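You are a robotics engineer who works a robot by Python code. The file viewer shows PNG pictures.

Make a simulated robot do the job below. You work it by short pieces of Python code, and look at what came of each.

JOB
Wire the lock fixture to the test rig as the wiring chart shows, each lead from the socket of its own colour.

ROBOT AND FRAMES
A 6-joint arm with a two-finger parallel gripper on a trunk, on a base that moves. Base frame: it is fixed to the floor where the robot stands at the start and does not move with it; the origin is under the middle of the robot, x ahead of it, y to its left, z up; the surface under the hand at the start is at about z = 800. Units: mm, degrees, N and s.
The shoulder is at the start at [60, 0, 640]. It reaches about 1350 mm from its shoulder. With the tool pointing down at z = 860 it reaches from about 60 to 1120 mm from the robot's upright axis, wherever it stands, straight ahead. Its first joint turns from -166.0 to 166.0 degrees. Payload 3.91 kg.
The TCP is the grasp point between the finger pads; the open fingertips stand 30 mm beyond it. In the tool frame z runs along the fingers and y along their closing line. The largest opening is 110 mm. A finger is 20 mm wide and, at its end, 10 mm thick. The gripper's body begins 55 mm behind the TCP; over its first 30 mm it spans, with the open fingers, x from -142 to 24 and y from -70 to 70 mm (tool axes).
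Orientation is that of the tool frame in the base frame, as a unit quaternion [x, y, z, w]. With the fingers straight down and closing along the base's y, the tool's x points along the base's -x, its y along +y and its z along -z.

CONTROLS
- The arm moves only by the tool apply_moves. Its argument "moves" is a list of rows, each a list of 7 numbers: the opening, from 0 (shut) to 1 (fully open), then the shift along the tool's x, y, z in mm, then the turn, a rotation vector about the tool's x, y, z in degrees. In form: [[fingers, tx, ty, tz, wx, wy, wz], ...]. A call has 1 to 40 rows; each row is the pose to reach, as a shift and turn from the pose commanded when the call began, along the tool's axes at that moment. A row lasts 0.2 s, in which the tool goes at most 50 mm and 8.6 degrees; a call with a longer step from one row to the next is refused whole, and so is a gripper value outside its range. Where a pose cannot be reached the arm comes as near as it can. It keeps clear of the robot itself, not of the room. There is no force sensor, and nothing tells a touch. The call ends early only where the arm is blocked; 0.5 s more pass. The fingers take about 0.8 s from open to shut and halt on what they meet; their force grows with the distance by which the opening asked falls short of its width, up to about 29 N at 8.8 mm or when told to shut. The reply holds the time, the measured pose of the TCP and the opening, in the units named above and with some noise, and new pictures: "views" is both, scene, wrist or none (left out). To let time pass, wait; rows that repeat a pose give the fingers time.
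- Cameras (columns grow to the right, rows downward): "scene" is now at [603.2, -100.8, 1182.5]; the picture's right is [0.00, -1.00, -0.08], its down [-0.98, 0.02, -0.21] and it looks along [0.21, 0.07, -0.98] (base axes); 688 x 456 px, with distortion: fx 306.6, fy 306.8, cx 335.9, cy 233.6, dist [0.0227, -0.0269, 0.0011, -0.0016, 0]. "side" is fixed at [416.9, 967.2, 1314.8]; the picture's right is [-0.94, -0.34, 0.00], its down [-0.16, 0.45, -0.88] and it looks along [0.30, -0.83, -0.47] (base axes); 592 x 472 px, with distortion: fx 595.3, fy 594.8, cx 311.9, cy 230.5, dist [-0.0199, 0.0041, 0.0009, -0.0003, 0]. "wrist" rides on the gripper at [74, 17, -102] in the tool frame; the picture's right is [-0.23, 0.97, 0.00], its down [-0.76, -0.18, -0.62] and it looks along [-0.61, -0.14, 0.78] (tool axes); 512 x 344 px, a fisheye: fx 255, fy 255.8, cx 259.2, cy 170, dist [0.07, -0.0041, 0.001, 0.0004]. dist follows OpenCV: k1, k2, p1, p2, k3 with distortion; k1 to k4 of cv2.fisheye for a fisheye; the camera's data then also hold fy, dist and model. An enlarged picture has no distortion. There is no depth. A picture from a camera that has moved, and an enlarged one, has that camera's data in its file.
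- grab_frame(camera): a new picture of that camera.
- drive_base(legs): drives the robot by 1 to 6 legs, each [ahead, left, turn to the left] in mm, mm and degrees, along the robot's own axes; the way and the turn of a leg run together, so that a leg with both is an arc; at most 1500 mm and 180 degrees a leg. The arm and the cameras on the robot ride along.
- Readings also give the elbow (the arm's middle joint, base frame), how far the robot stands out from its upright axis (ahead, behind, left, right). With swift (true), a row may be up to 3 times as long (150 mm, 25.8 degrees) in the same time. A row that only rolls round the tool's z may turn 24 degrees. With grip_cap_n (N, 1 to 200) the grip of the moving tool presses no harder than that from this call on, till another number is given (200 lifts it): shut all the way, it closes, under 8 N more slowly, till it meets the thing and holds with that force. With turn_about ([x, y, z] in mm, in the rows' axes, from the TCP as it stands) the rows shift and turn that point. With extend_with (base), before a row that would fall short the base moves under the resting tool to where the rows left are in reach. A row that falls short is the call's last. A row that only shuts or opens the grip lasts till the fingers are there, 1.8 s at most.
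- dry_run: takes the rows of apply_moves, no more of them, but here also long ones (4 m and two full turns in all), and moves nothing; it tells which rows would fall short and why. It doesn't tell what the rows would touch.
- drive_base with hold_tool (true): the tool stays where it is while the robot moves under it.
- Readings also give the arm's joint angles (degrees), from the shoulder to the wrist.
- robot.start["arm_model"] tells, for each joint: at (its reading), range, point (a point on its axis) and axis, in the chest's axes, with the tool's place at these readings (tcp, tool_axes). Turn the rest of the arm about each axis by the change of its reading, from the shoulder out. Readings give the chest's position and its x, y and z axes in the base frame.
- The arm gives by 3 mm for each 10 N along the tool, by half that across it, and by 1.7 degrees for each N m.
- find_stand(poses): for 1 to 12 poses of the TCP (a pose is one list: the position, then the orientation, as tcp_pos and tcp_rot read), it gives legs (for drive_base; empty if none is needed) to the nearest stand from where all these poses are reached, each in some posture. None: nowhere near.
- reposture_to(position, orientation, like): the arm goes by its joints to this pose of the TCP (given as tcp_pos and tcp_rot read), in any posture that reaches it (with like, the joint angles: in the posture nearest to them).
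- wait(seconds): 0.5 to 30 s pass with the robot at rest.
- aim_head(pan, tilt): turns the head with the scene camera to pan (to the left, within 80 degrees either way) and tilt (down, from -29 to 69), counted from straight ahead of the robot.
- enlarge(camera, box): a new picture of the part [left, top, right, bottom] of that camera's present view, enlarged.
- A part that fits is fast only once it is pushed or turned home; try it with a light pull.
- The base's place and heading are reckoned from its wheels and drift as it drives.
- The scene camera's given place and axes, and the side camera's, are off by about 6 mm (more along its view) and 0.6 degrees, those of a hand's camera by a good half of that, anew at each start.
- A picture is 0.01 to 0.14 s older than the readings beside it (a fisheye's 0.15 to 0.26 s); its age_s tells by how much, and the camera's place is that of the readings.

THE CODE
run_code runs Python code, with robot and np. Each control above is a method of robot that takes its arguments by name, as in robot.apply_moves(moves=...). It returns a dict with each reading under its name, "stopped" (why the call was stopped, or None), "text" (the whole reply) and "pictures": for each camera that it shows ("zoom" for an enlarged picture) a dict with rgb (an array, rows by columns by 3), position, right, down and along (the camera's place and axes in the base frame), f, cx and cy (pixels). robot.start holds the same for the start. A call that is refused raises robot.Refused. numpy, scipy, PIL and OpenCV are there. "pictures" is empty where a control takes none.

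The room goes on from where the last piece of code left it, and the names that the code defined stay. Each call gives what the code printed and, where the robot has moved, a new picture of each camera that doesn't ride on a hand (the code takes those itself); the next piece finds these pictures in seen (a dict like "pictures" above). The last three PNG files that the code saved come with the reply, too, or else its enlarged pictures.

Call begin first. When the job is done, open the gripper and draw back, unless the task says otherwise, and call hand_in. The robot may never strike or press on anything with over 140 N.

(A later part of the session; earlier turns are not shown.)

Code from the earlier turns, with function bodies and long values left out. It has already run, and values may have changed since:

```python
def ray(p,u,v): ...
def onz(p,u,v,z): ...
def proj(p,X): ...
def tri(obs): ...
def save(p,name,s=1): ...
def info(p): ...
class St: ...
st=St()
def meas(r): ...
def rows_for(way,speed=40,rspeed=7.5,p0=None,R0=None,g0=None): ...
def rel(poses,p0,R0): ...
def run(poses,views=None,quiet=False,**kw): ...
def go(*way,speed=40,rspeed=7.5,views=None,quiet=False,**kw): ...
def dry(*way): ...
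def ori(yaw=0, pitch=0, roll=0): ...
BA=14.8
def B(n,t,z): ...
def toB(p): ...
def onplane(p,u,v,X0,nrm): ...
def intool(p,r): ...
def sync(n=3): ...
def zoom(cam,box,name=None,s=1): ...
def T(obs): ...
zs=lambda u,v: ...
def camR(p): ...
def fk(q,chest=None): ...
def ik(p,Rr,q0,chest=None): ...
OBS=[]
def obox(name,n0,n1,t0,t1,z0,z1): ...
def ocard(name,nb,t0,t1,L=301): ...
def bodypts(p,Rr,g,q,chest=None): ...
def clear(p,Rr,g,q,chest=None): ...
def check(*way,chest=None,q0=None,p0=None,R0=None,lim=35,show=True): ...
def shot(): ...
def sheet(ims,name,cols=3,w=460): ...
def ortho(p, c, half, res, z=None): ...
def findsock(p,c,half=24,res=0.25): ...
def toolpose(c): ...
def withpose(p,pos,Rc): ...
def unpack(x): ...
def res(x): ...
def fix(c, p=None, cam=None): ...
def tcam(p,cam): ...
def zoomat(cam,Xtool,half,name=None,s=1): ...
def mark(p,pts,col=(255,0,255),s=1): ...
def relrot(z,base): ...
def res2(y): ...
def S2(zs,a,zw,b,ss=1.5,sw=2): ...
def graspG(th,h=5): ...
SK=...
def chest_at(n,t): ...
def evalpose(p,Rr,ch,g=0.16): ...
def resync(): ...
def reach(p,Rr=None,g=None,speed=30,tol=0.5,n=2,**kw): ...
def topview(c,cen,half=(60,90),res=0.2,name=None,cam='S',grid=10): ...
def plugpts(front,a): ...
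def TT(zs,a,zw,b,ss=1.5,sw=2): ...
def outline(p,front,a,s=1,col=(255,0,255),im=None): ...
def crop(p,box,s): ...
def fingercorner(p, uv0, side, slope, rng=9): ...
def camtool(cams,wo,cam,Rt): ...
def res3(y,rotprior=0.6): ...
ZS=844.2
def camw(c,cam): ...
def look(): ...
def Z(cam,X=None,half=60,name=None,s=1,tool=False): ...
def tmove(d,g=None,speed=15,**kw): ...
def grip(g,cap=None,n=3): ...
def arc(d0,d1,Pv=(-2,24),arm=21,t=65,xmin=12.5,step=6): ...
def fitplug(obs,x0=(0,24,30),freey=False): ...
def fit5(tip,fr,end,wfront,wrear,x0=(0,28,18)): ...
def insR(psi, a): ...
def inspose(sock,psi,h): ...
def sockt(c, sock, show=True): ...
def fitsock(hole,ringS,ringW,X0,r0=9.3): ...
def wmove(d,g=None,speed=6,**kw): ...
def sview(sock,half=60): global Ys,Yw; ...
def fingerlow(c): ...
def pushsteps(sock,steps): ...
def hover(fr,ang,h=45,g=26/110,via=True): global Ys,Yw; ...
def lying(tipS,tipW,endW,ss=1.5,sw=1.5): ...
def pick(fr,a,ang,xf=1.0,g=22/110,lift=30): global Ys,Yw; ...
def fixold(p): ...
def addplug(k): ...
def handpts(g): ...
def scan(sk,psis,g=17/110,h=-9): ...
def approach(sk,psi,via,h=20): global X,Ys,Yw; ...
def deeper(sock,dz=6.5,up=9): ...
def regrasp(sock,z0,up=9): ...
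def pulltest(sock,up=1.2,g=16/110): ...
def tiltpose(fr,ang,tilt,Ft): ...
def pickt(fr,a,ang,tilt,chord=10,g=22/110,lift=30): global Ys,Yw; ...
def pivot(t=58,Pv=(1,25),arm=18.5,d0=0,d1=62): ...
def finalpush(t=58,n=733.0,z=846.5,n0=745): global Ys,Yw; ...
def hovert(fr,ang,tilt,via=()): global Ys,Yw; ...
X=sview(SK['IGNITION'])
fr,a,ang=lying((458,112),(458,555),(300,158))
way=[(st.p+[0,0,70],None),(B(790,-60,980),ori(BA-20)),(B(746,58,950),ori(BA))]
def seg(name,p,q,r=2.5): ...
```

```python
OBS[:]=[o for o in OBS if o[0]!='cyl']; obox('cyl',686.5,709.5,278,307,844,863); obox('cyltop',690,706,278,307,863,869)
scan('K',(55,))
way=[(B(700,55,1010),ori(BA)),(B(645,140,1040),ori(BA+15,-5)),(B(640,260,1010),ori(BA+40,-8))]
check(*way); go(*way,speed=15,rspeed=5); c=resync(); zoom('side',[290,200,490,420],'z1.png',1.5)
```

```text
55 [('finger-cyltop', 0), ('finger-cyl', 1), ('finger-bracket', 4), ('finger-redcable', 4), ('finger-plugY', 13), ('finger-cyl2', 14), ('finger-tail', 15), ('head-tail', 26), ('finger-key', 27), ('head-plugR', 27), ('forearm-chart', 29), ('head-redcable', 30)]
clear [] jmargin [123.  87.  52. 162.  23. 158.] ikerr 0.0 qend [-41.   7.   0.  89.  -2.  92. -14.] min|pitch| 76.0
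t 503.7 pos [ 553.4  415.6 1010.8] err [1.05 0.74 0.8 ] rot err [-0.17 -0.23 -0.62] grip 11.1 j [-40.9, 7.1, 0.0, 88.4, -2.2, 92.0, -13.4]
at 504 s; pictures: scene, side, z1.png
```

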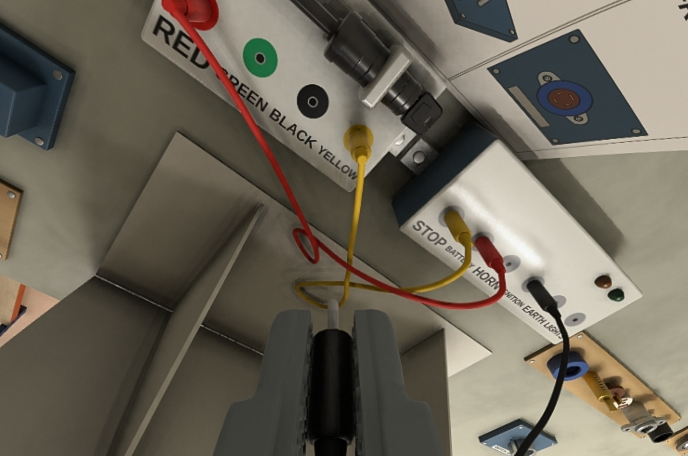

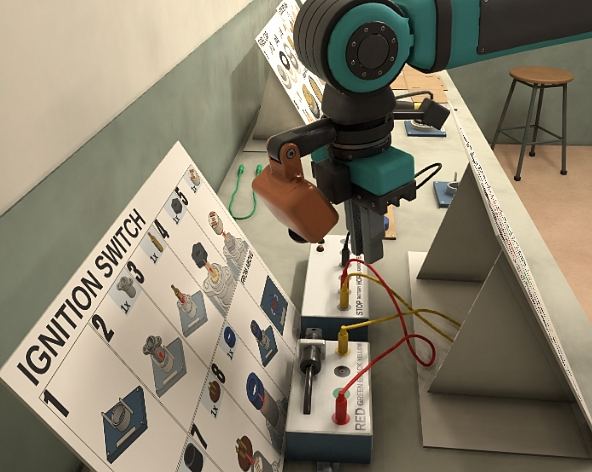

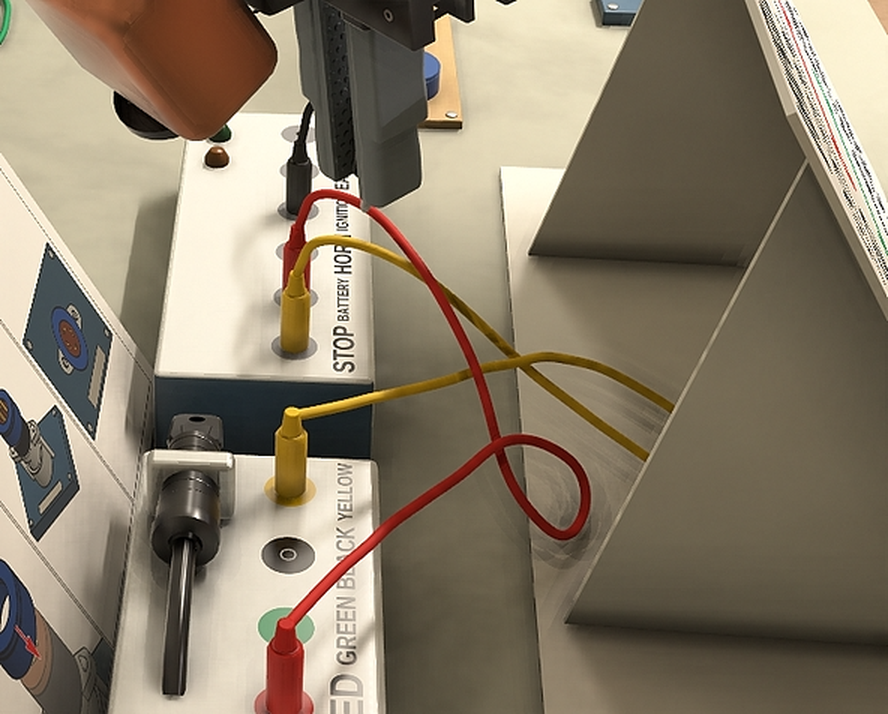

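```python
approach('K',55,[])
```

```text
clear [('finger-cyltop', 12), ('finger-redcable', 13), ('finger-bracket', 13), ('finger-cyl', 14), ('finger-plugY', 14), ('finger-tail', 23), ('finger-cyl2', 24), ('finger-fixture', 31)] jmargin [120.  93.  56. 158.  22. 147.] ikerr 0.0 qend [-44.  14.   0.  91.  -6.  88. -25.] min|pitch| 88.0
at [665.82 301.01 904.64] err [-0.32  0.43 -1.09] grip 11.1
at 510 s; pictures: scene, side, z2.png, z3.png
```

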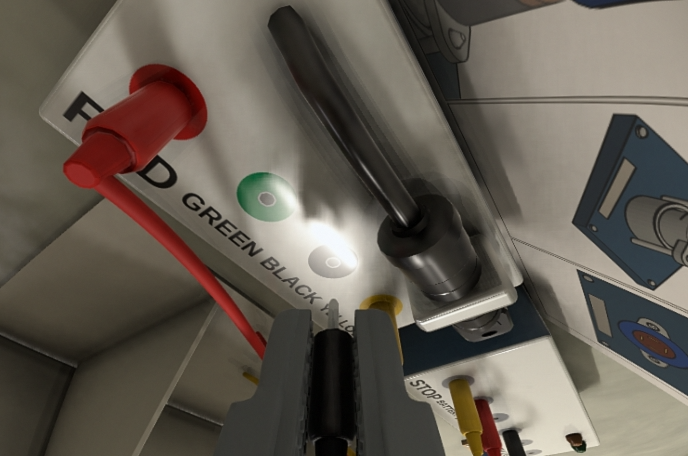

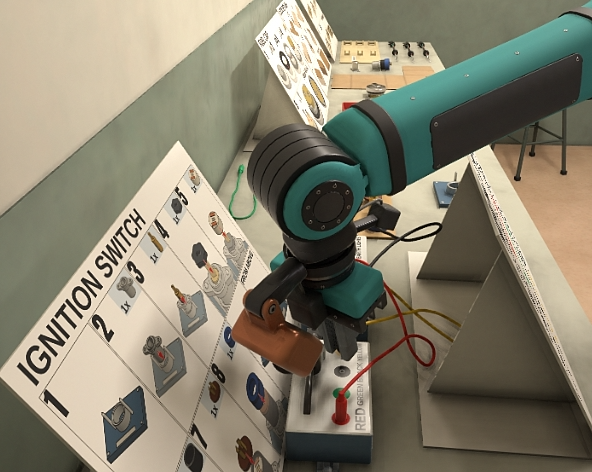

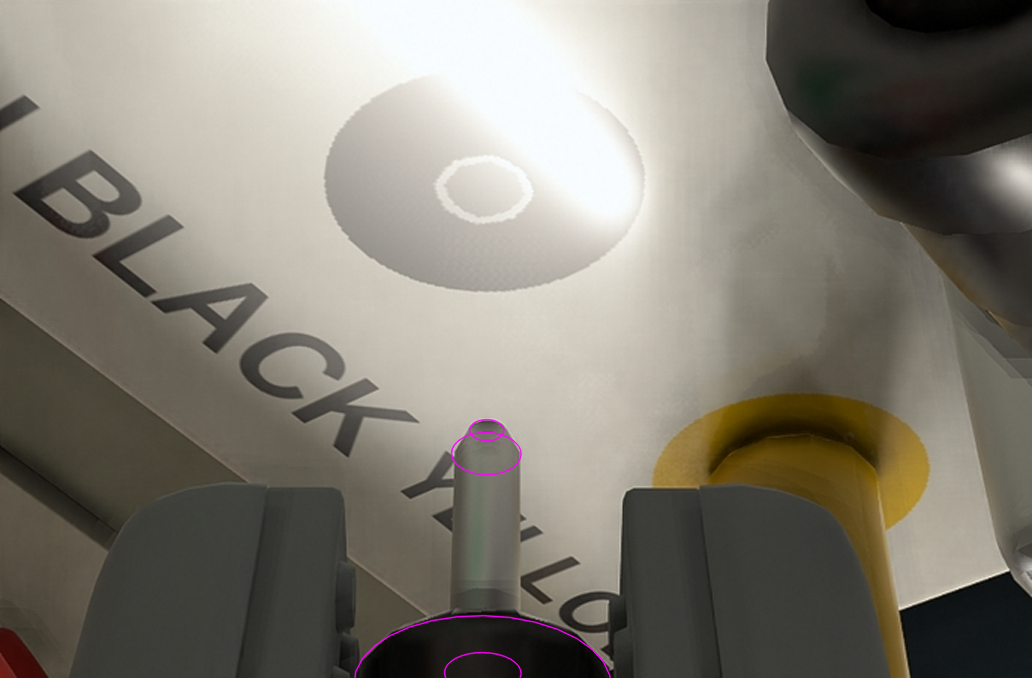

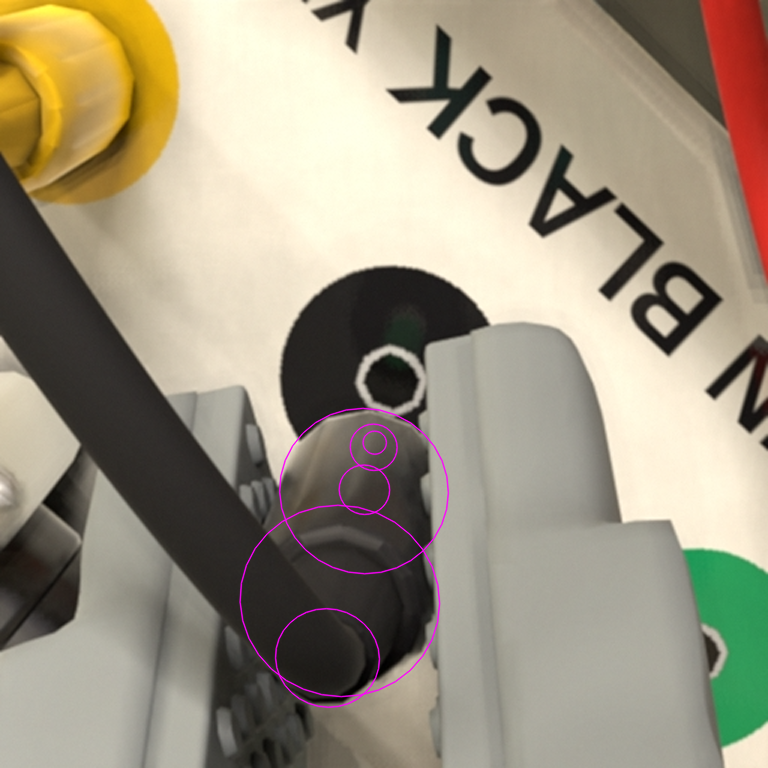

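```python
d=fitsock((484,189),[(325,180),(646,183),(485,292)],[(280,376),(312,299),(391,266),(470,300)],X,9.45)
wmove(d+[0,0,2]); X=sview(SK['K'])
```

```text
socket [660.46 294.16 844.86] r 9.46 res [ 0.   0.  -0.5  0.6  0.3 -0.2  1.7 -0.5 -1.5 -1.   0.4  1.2] 
tip->socket (bench) [ -0.82  -0.48 -18.27]
tip (nominal grasp) [661.22 295.13 847.6 ] grip 11.1
at 511 s; pictures: scene, side, z2.png, z3.png
```

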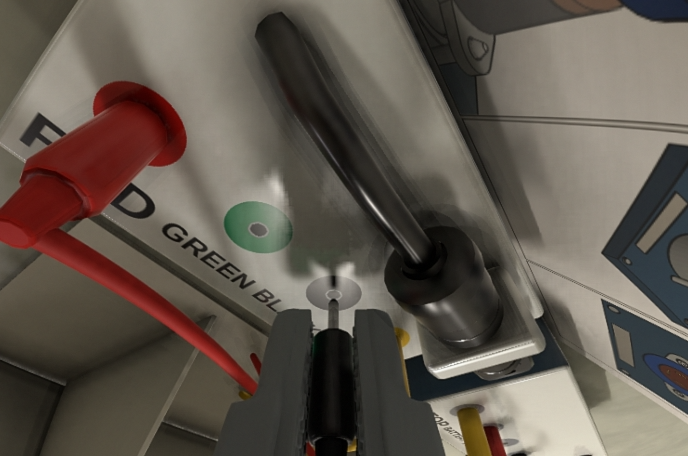

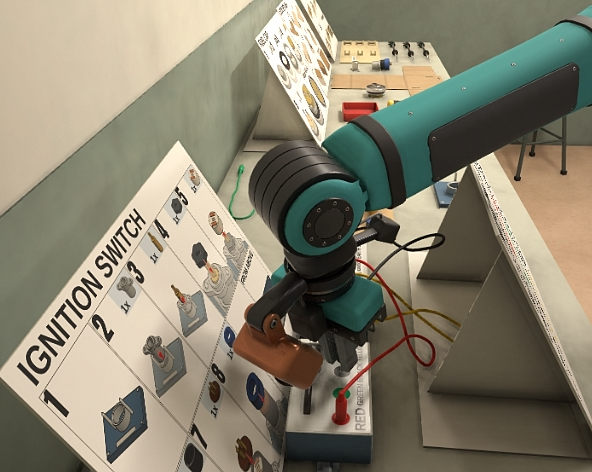

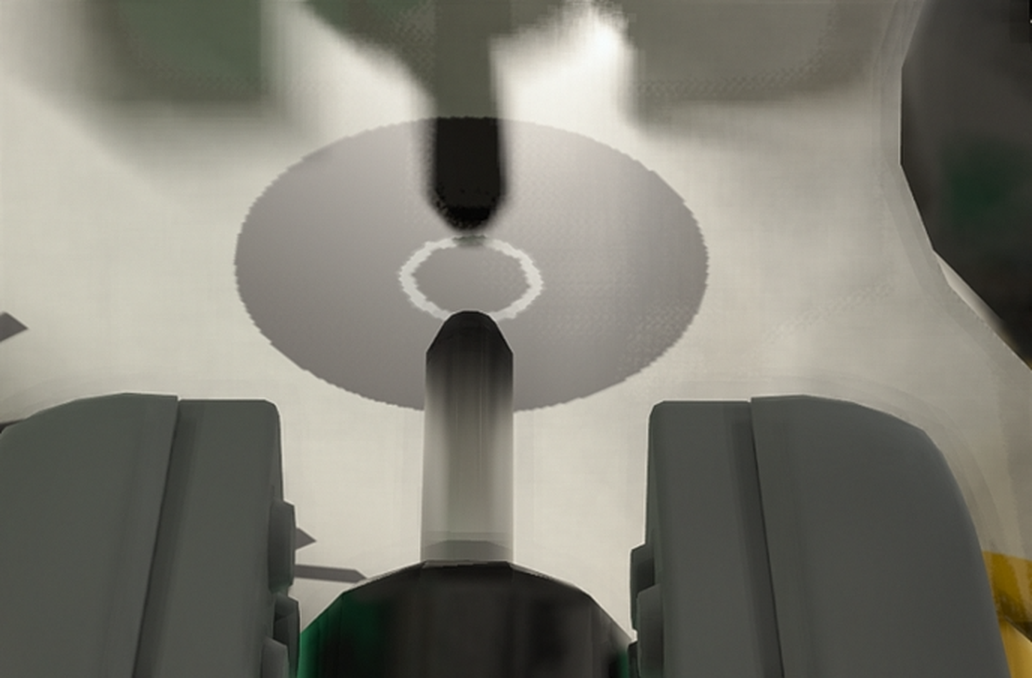

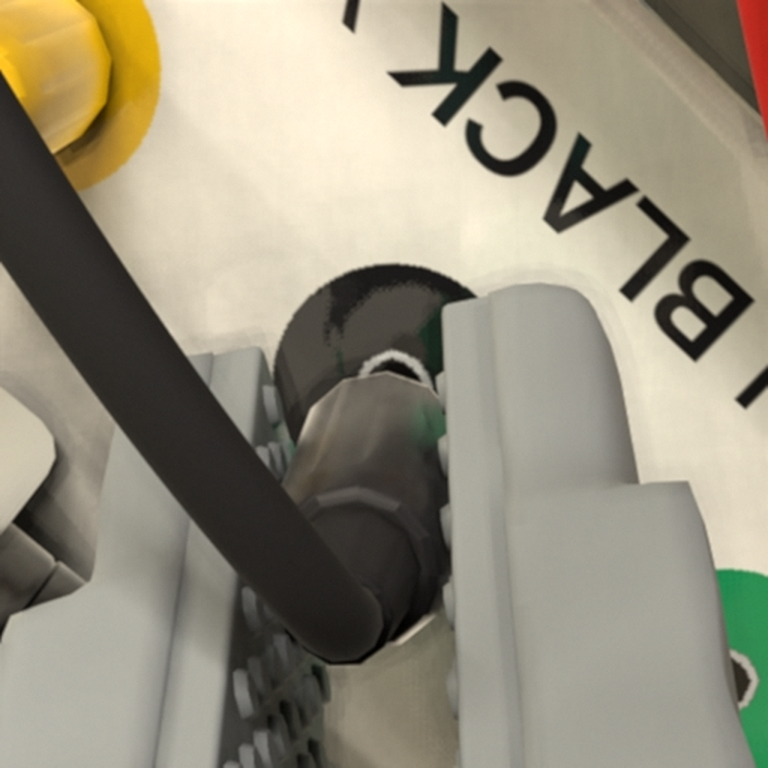

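```python
d=fitsock((471,280),[(235,263),(708,266),(465,117)],[(274,385),(308,299),(397,264),(460,283)],X,9.45)
wmove(d*[1,1,0]+[0,0,-1],speed=2); wmove([0,0,-5],speed=1.5); X=sview(SK['K']); print('cmd-true',toB(st.p-st.c['tp']),'finger gap',fingerlow(st.c))
```

```text
socket [660.89 294.64 844.91] r 9.52 res [ 0.2  0.  -1.1  1.1  0.8 -0.6  0.8  1.3 -2.  -0.9  0.2  1.2] 
tip->socket (bench) [-0.33 -0.49 -2.7 ]
tip (nominal grasp) [660.51 294.06 842.31] grip 11.1
cmd-true [-0.18 -0.39 -1.46] finger gap 7.926188708901714
at 513 s; pictures: scene, side, z2.png, z3.png
```

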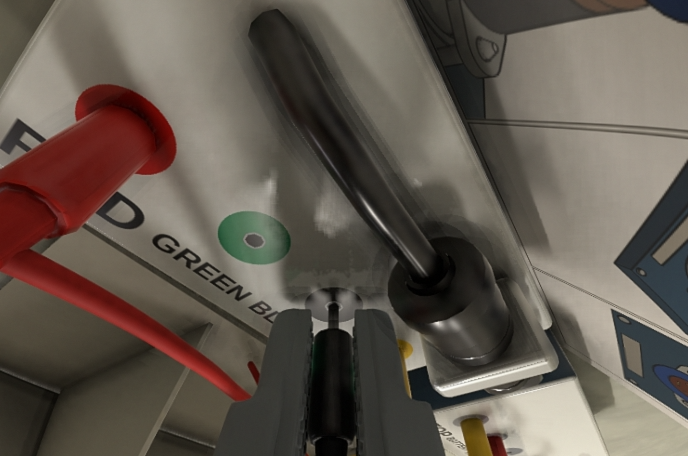

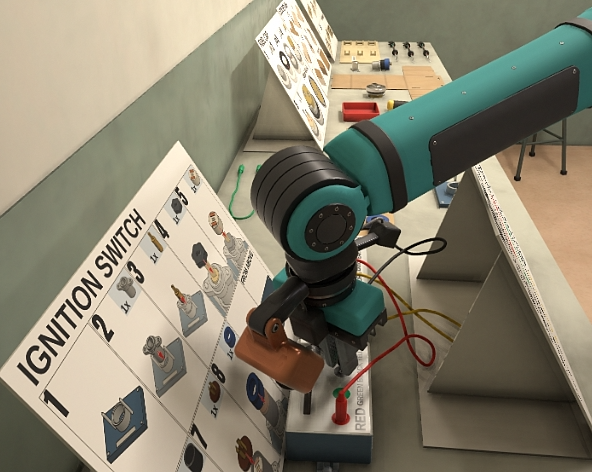

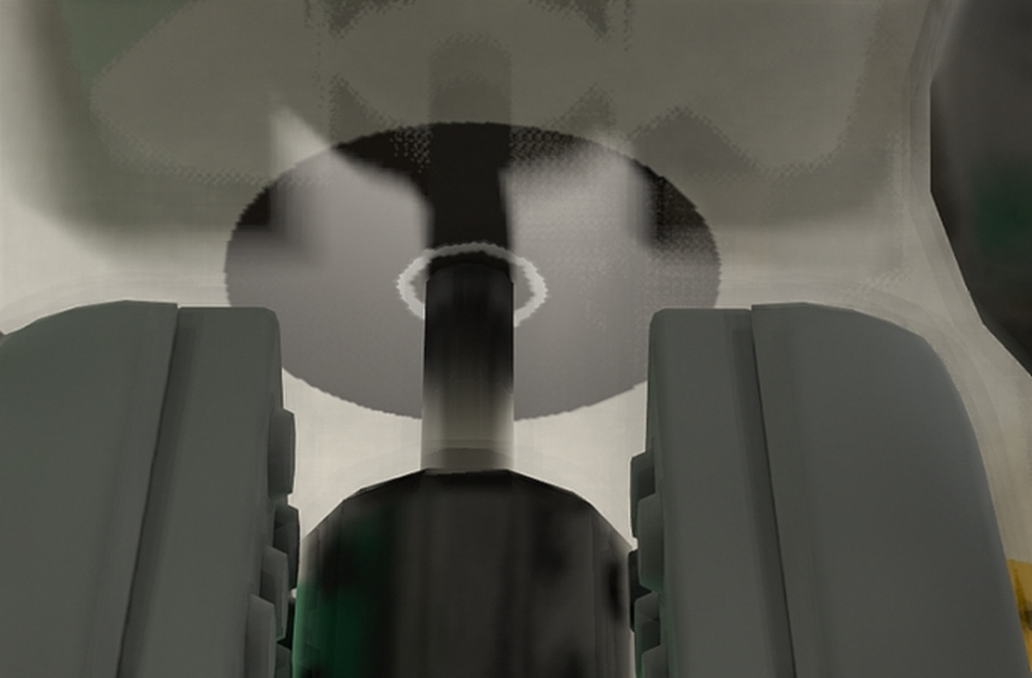

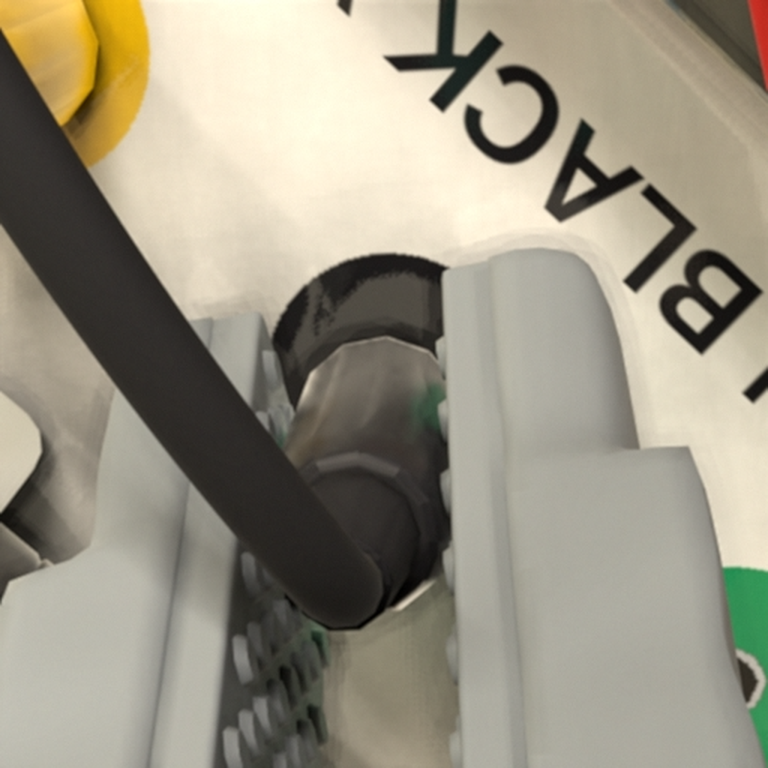

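```python
z0=deeper(SK['K'],6); save(st.c['S'],'z3.png',1.5)
wmove([0,0,1.5],speed=2); regrasp(SK['K'],z0,10)
pushsteps(SK['K'],[5,4,2,1.5])
```

```text
cmd-true [-1.07 -0.64 -2.69] finger gap 3.2
grip 15.5
grip 10.8
cmd-true [-1.   -0.34 -1.04] finger gap 13.0
step 5 cmd-true [-0.74 -0.82 -3.95] finger gap 10.9 10.8
step 4 cmd-true [-0.7   0.06 -3.74] finger gap 6.7 10.8
step 2 cmd-true [-0.71 -0.03 -5.72] finger gap 6.7 10.8
step 1.5 cmd-true [-0.45 -0.61 -7.33] finger gap 6.8 10.8
at 525 s; pictures: scene, side, z3.png, z2.png, z1.png
```

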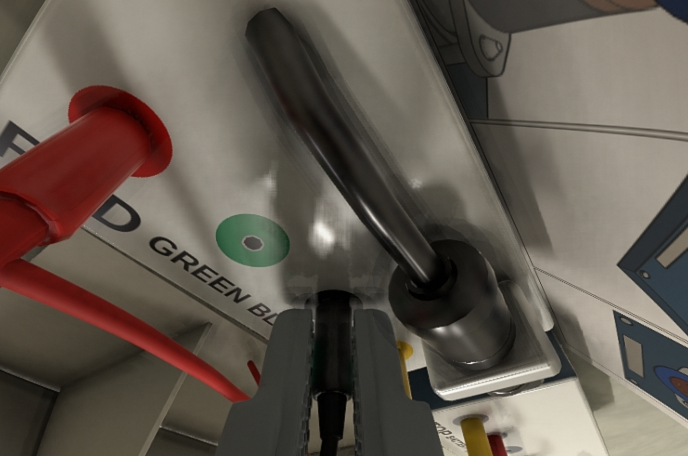

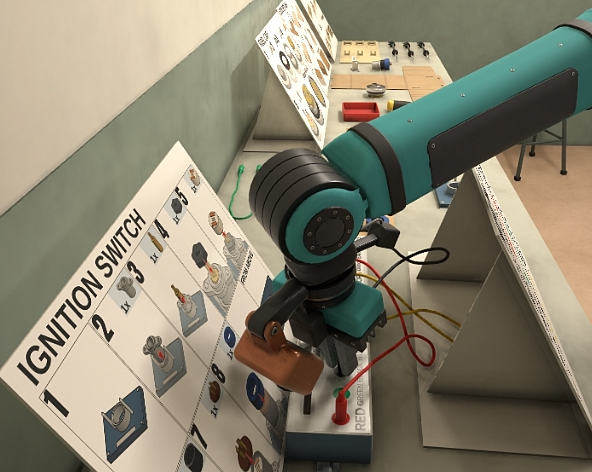

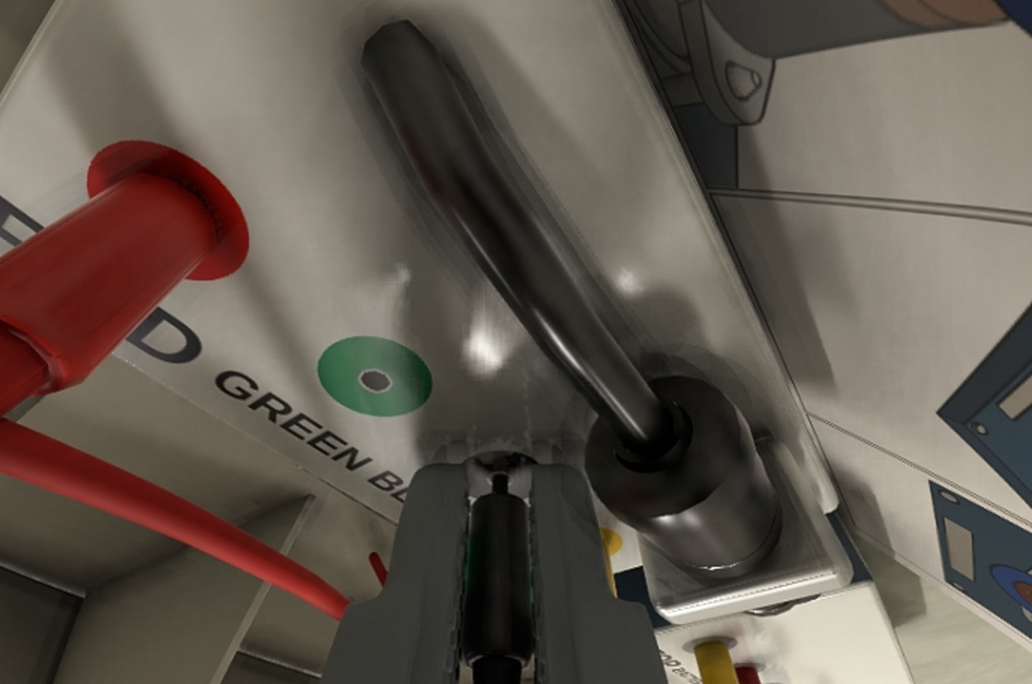

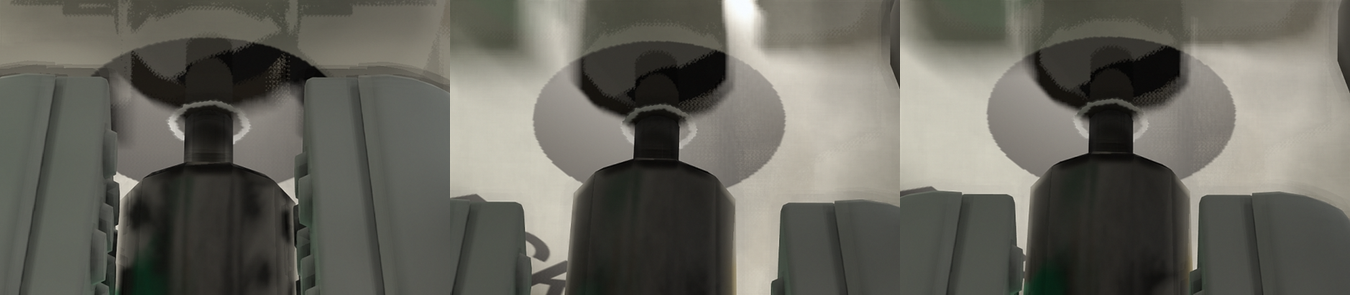

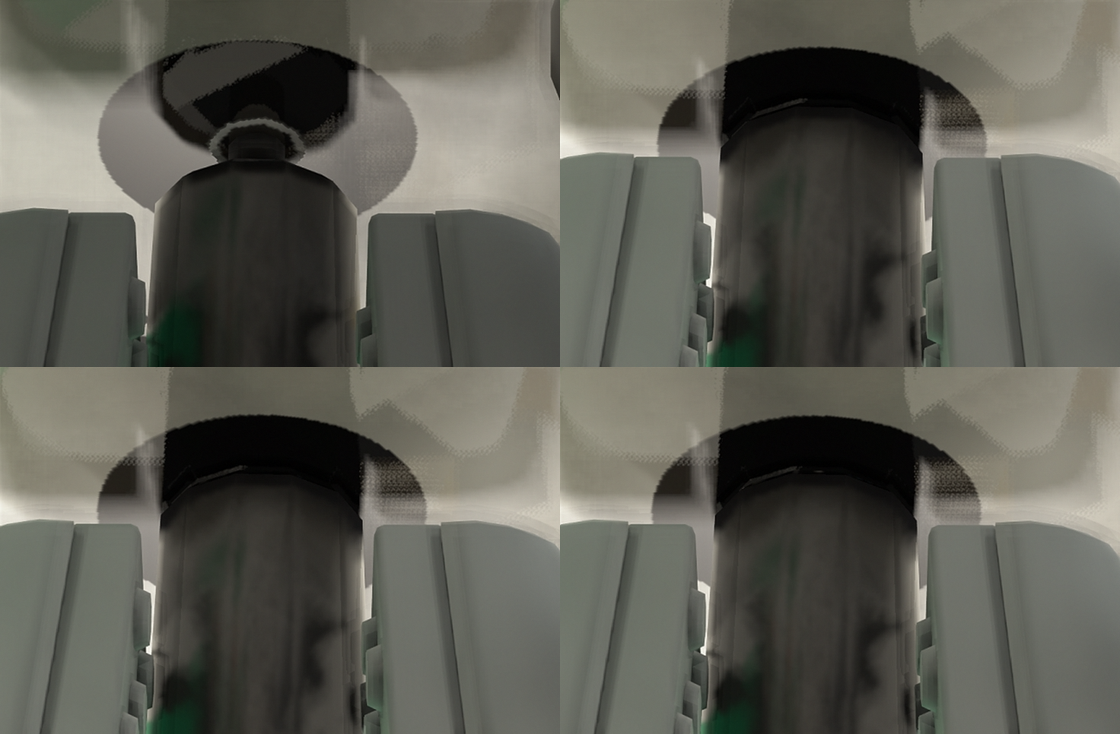

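```python
pulltest(SK['K'],g=16/110)
p0=st.p.copy()
way=[(p0+[0,0,22],None,None,5),(p0+[0,0,50]+st.R.apply([0,0,-10]),None,None,8),(p0+[0,0,130]+st.R.apply([0,0,-10]),None),(B(660,200,1090),ori(BA,15))]
check(*way); go(*way,speed=15,rspeed=5); addplug('K'); grip(1,n=4); c=resync(); topview(c,(630,200,880),(110,230),0.44,'z2.png',grid=20); zoom('side',[290,220,490,460],'z3.png',1.5)
```

```text
pull: cmd-true [ 0.34 -0.06  0.82] finger gap 6.8 -> 7.2
grip 15.5
clear [('finger-cyl', 5), ('finger-redcable', 6), ('finger-cyltop', 7), ('finger-bracket', 9), ('finger-fixture', 12), ('finger-plugY', 12), ('finger-tail', 18), ('finger-cyl2', 18), ('finger-key', 28), ('head-plugR', 32), ('head-redcable', 34), ('forearm-chart', 35)] jmargin [120.  83.  54. 157.  15. 145.] ikerr 0.0 qend [-36.  -1.   0.  89.  -5.  77.  22.] min|pitch| 77.0
t 537.9 pos [ 587.2  362.9 1091.6] err [0.19 0.94 1.6 ] rot err [ 0.04 -0.06 -0.07] grip 15.5 j [-36.3, -0.5, 0.0, 89.3, -5.7, 77.0, 22.2]
grip 109.8
at 540 s; pictures: scene, side, z1.png, z2.png, z3.png
```

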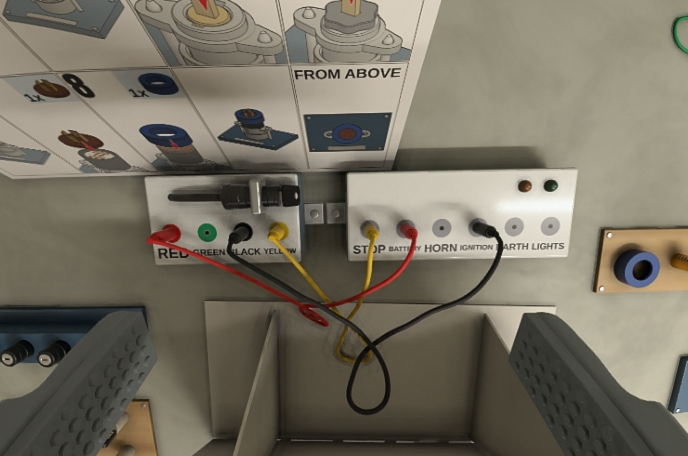

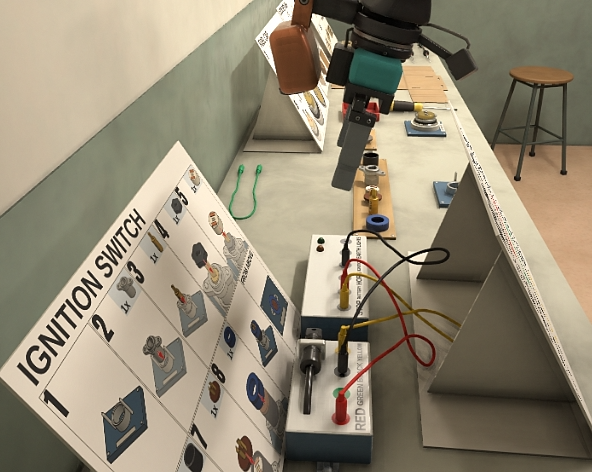

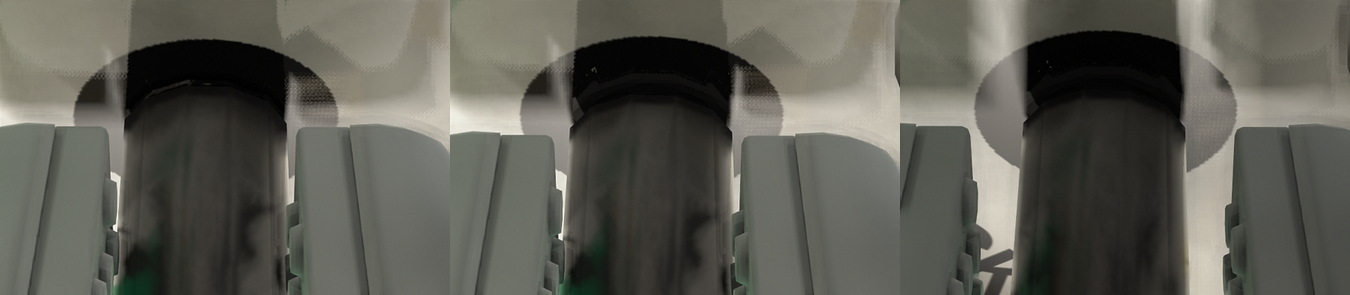

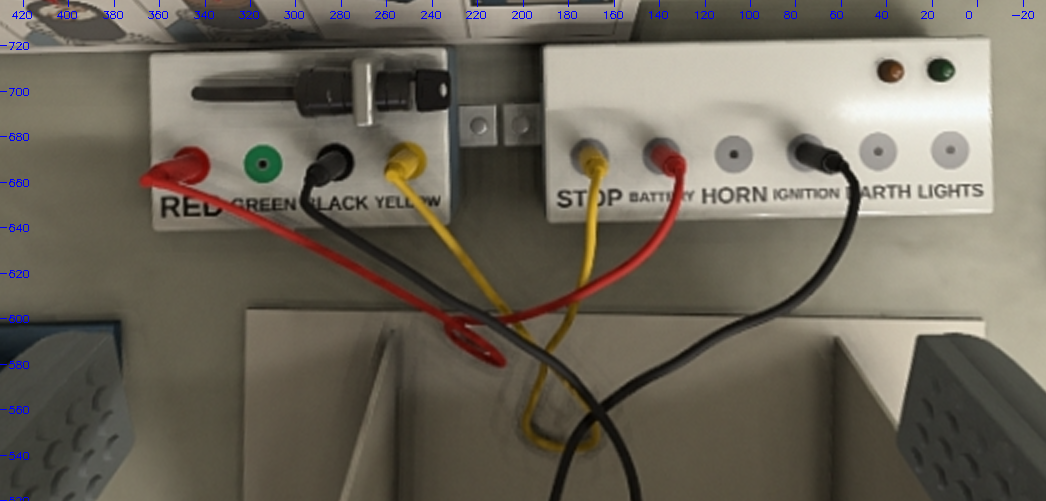

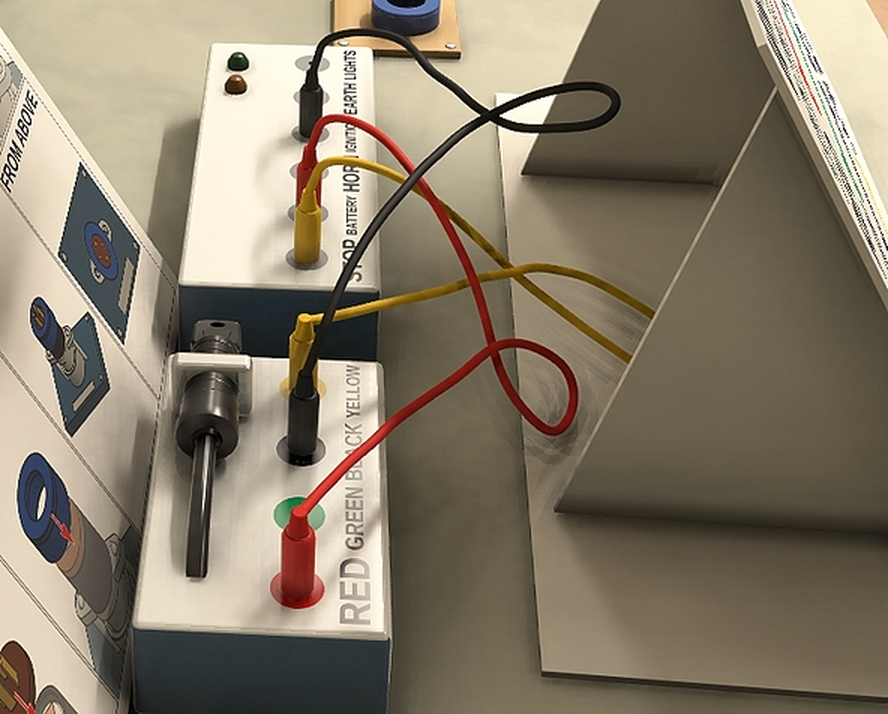

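```python
OBS[:]=[o for o in OBS if o[0]!='plugK']
SK['K']=(660.7,294.4); pK,RK=inspose(SK['K'],55,-2.0)
way=[(pK+[0,0,140],RK,24/110),(pK+[0,0,60],RK)]
check(*way,(pK+[0,0,25],RK),(pK,RK,16/110)); go(*way,speed=15,rspeed=5); resync(); c=reach(pK+[0,0,40],RK,speed=6,n=1)
X=B(*SK['K'],ZS+20); Z('scene',X,130,'z2.png',1.5); Z('wrist',X,60,'z3.png',1.5)
```

```text
clear [('finger-cyl', 3), ('finger-redcable', 5), ('finger-cyltop', 6), ('finger-fixture', 9), ('finger-bracket', 9), ('finger-plugY', 11), ('finger-tail', 17), ('finger-cyl2', 18), ('finger-key', 28), ('head-plugR', 30), ('head-tail', 33), ('forearm-chart', 33), ('head-redcable', 33)] jmargin [120.  85.  54. 158.  14. 146.] ikerr 0.0 qend [-44.  15.   0.  93.  -6.  86. -25.] min|pitch| 79.0
t 544.2 pos [566.1 461.1 944.4] err [-0.29  0.49  0.67] rot err [-0.07  0.14  0.07] grip 24.0 j [-44.2, 13.5, 0.0, 87.6, -6.4, 92.4, -25.1]
at [664.83 300.16 924.39] err [-0.42 -0.49  0.66] grip 24.0
at 548 s; pictures: scene, side, z2.png, z3.png
```

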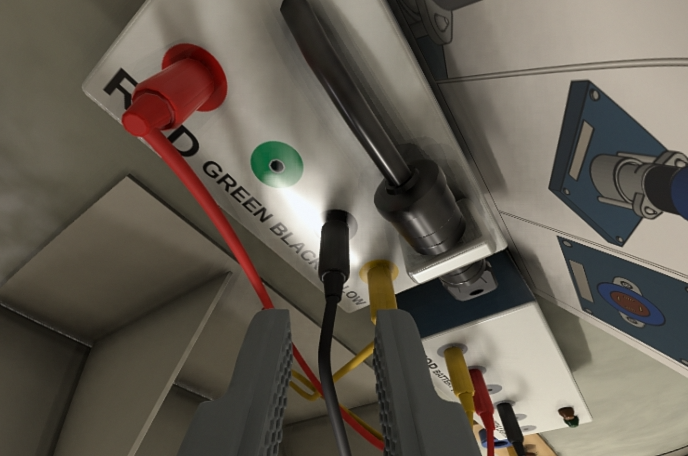

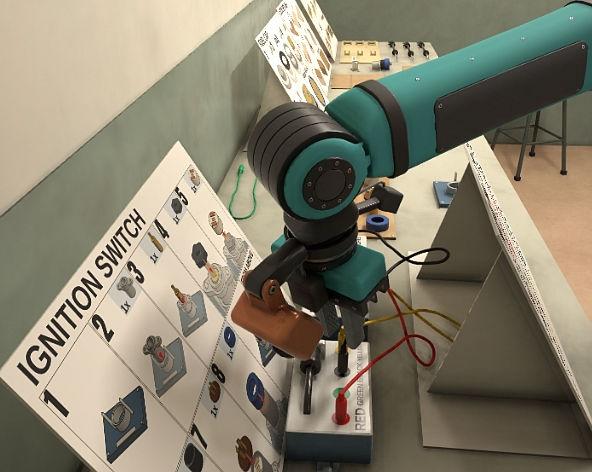

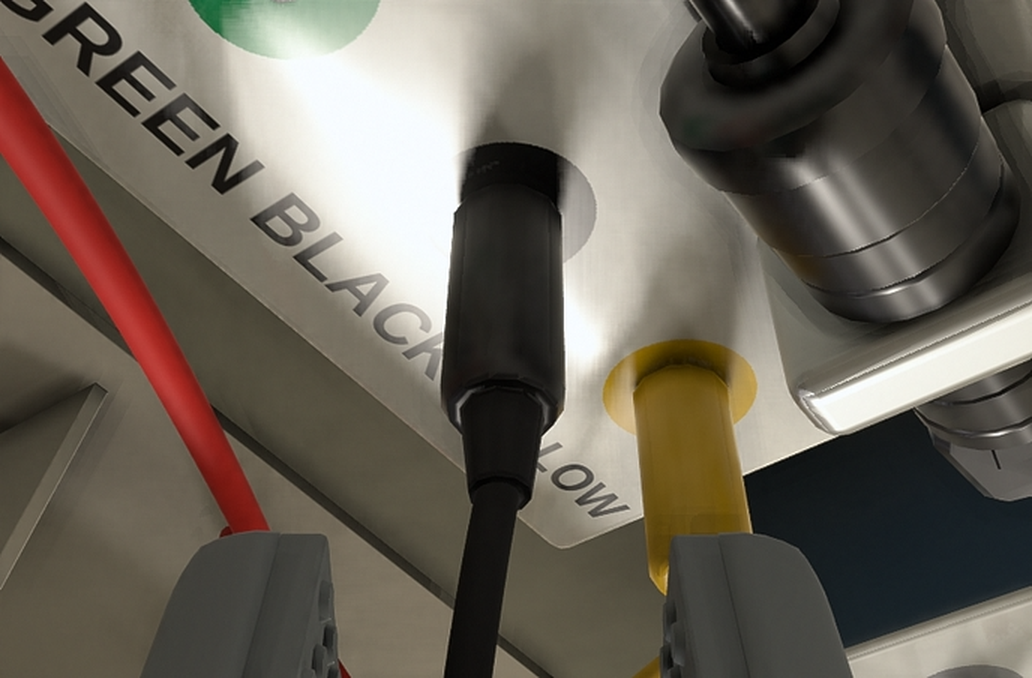

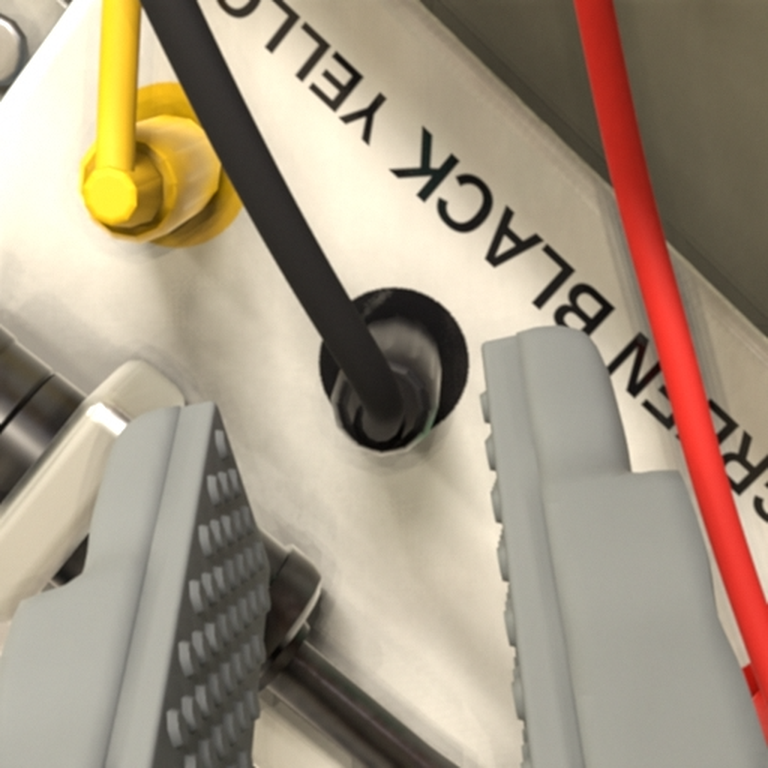

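```python
import inspect
print(toB(st.p), st.g, pK, toB(pK))
```

```text
[664.83 300.16 924.39] 0.21818181818181817 [566.39 460.61 883.73] [665.26 300.64 883.73]
at 548 s; pictures: none, as the robot has not moved
```

```python
grip(16/110,n=2)
go((pK+[0,0,12],None,None),speed=8,quiet=True)
c=look(); X=B(*SK['K'],ZS+20)
a=Z('scene',X,60); b=Z('wrist',X,50)
go((pK,None,None),speed=3,quiet=True)
c=look(); print('gap',fingerlow(c),toB(st.p-c['tp']),c['w'])
a2=Z('scene',X,60); b2=Z('wrist',X,50)
sheet([a['rgb'],b['rgb'],a2['rgb'],b2['rgb']],'z1.png',2,560)
```

```text
grip 16.1
gap 8.425899499207526 [ 0.22 -1.23 -0.63] 16.1
at 552 s; pictures: scene, side, z1.png
```

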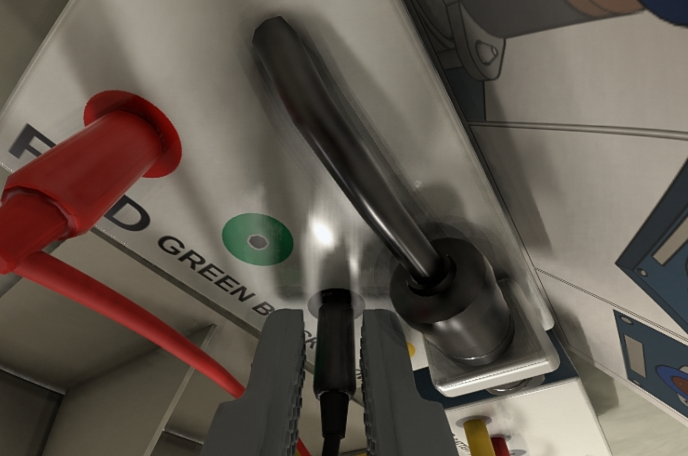

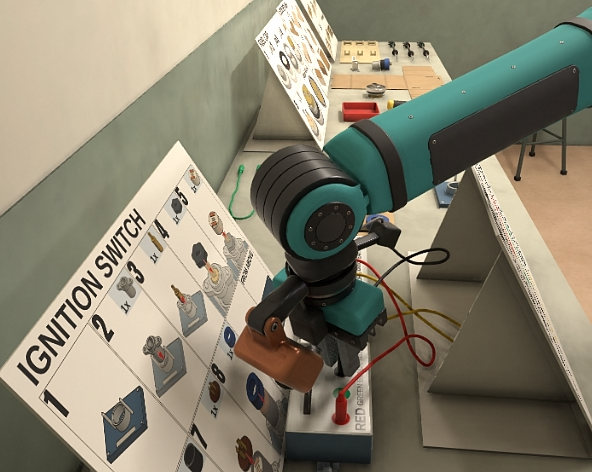

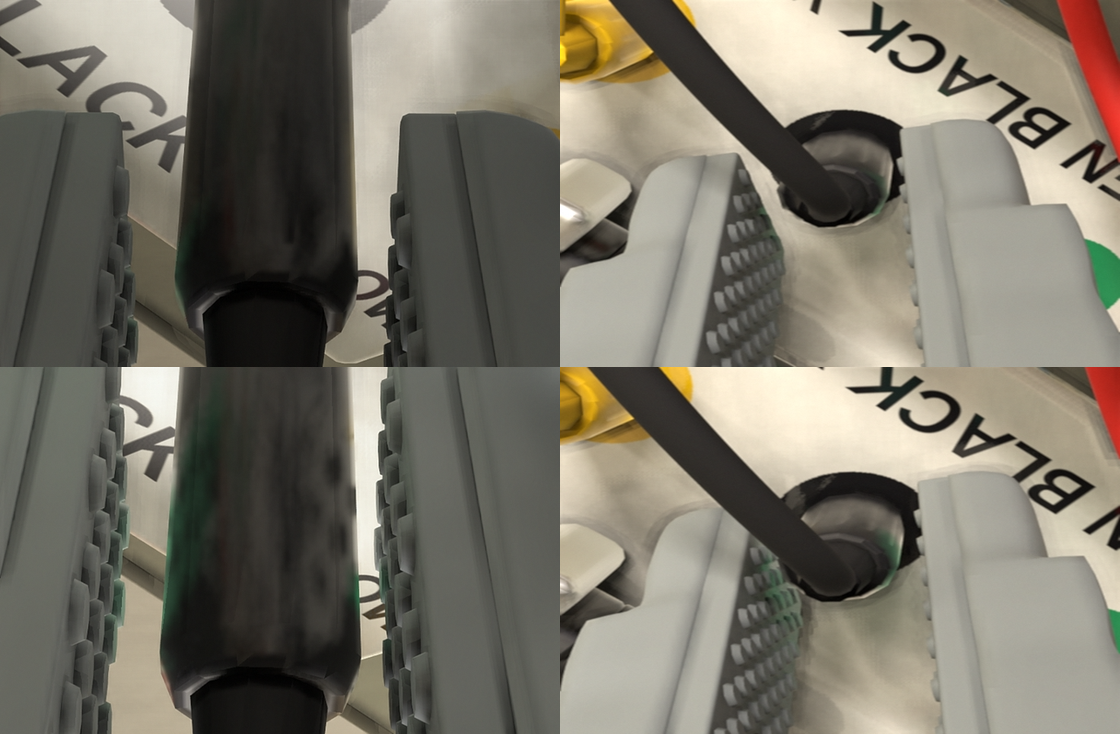

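```python
c=look(); z0=Z('scene',B(*SK['K'],ZS+3),50)
grip(0,29,5)
c=look(); print('gap',fingerlow(c),toB(st.p-c['tp']),c['w']); z1=Z('scene',B(*SK['K'],ZS+3),50)
sheet([z0['rgb'],z1['rgb']],'z2.png',2,560)
pushsteps(SK['K'],[3,2,2,1.5])
```

```text
grip 10.5
gap 8.170941857973526 [-0.38 -0.01 -0.35] 10.5
step 3 cmd-true [-0.59 -0.43 -3.59] finger gap 8.4 10.5
step 2 cmd-true [-0.35 -0.43 -4.41] finger gap 7.2 10.5
step 2 cmd-true [-0.42 -0.47 -6.39] finger gap 7.2 10.4
step 1.5 cmd-true [-0.44 -0.32 -7.97] finger gap 7.3 10.4
at 559 s; pictures: scene, side, z2.png, z1.png
```

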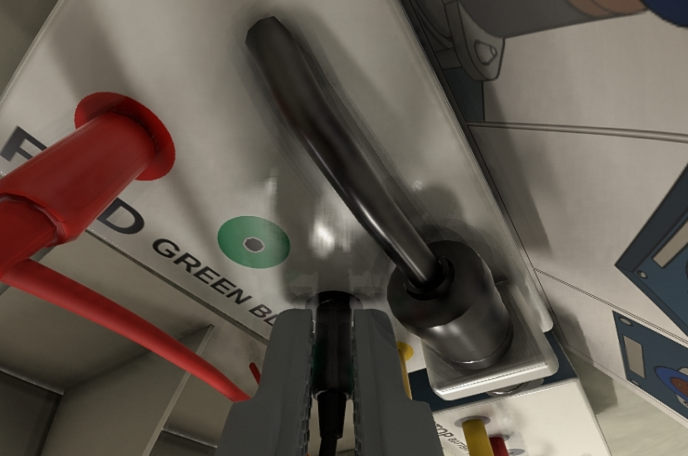

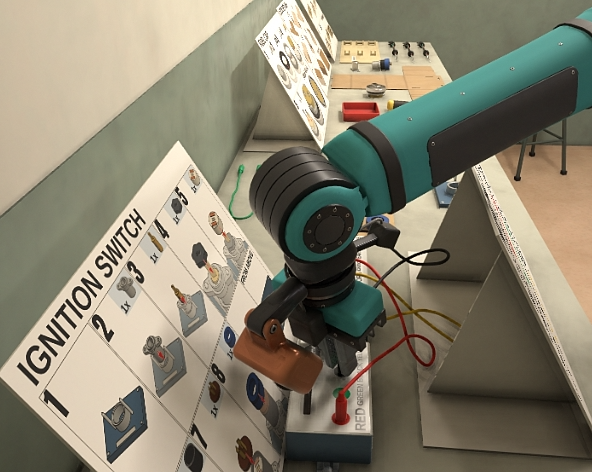

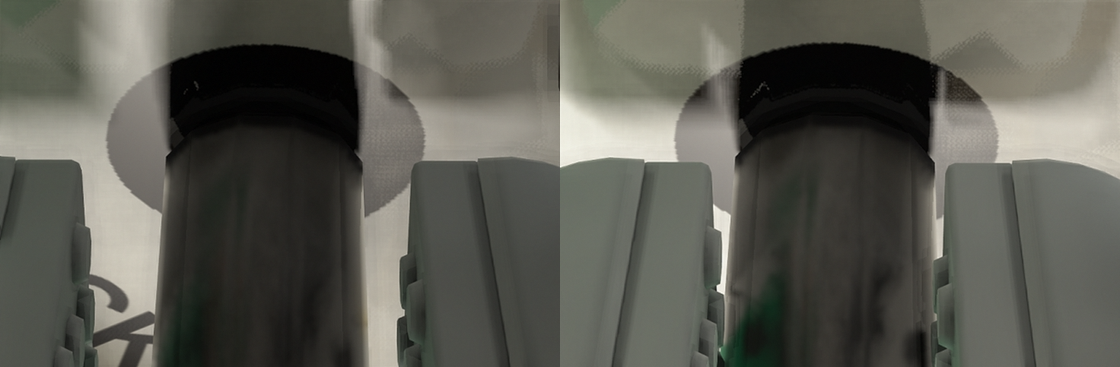

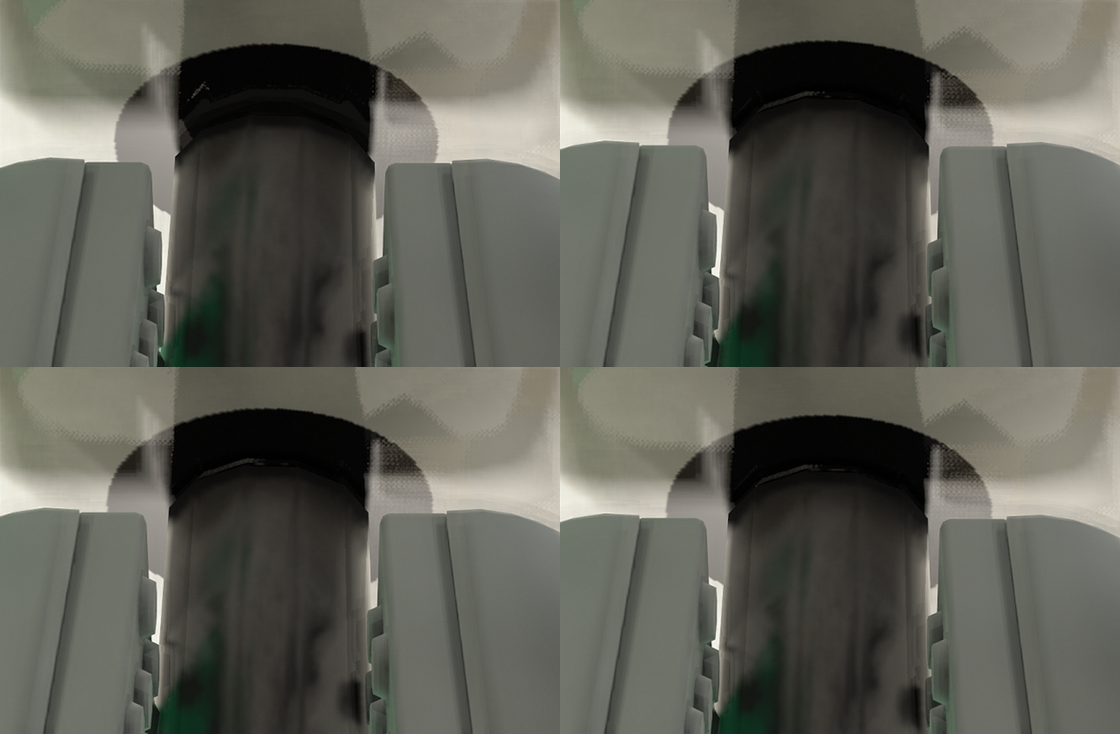

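```python
wmove([0,0,6],speed=2); c=look(); print('gap',fingerlow(c),toB(st.p-c['tp'])); z0=Z('scene',B(*SK['K'],ZS+3),50)
grip(16/110,n=2); c=look(); z1=Z('scene',B(*SK['K'],ZS+3),50)
p0=st.p.copy()
go((p0+[0,0,22],None,None),speed=5,quiet=True); c=look(); z2=Z('scene',B(*SK['K'],ZS+3),50)
go((p0+[0,0,50],None,None),speed=10,quiet=True)
go((p0+[0,0,130],None,None),speed=25,quiet=True)
addplug('K')
sheet([z0['rgb'],z1['rgb'],z2['rgb']],'z1.png',3,450)
print(list(OBS.keys()) if isinstance(OBS,dict) else len(OBS))
```

```text
gap 7.464377709678638 [-0.43 -0.17 -2.14]
grip 16.1
28
at 566 s; pictures: scene, side, z1.png
```

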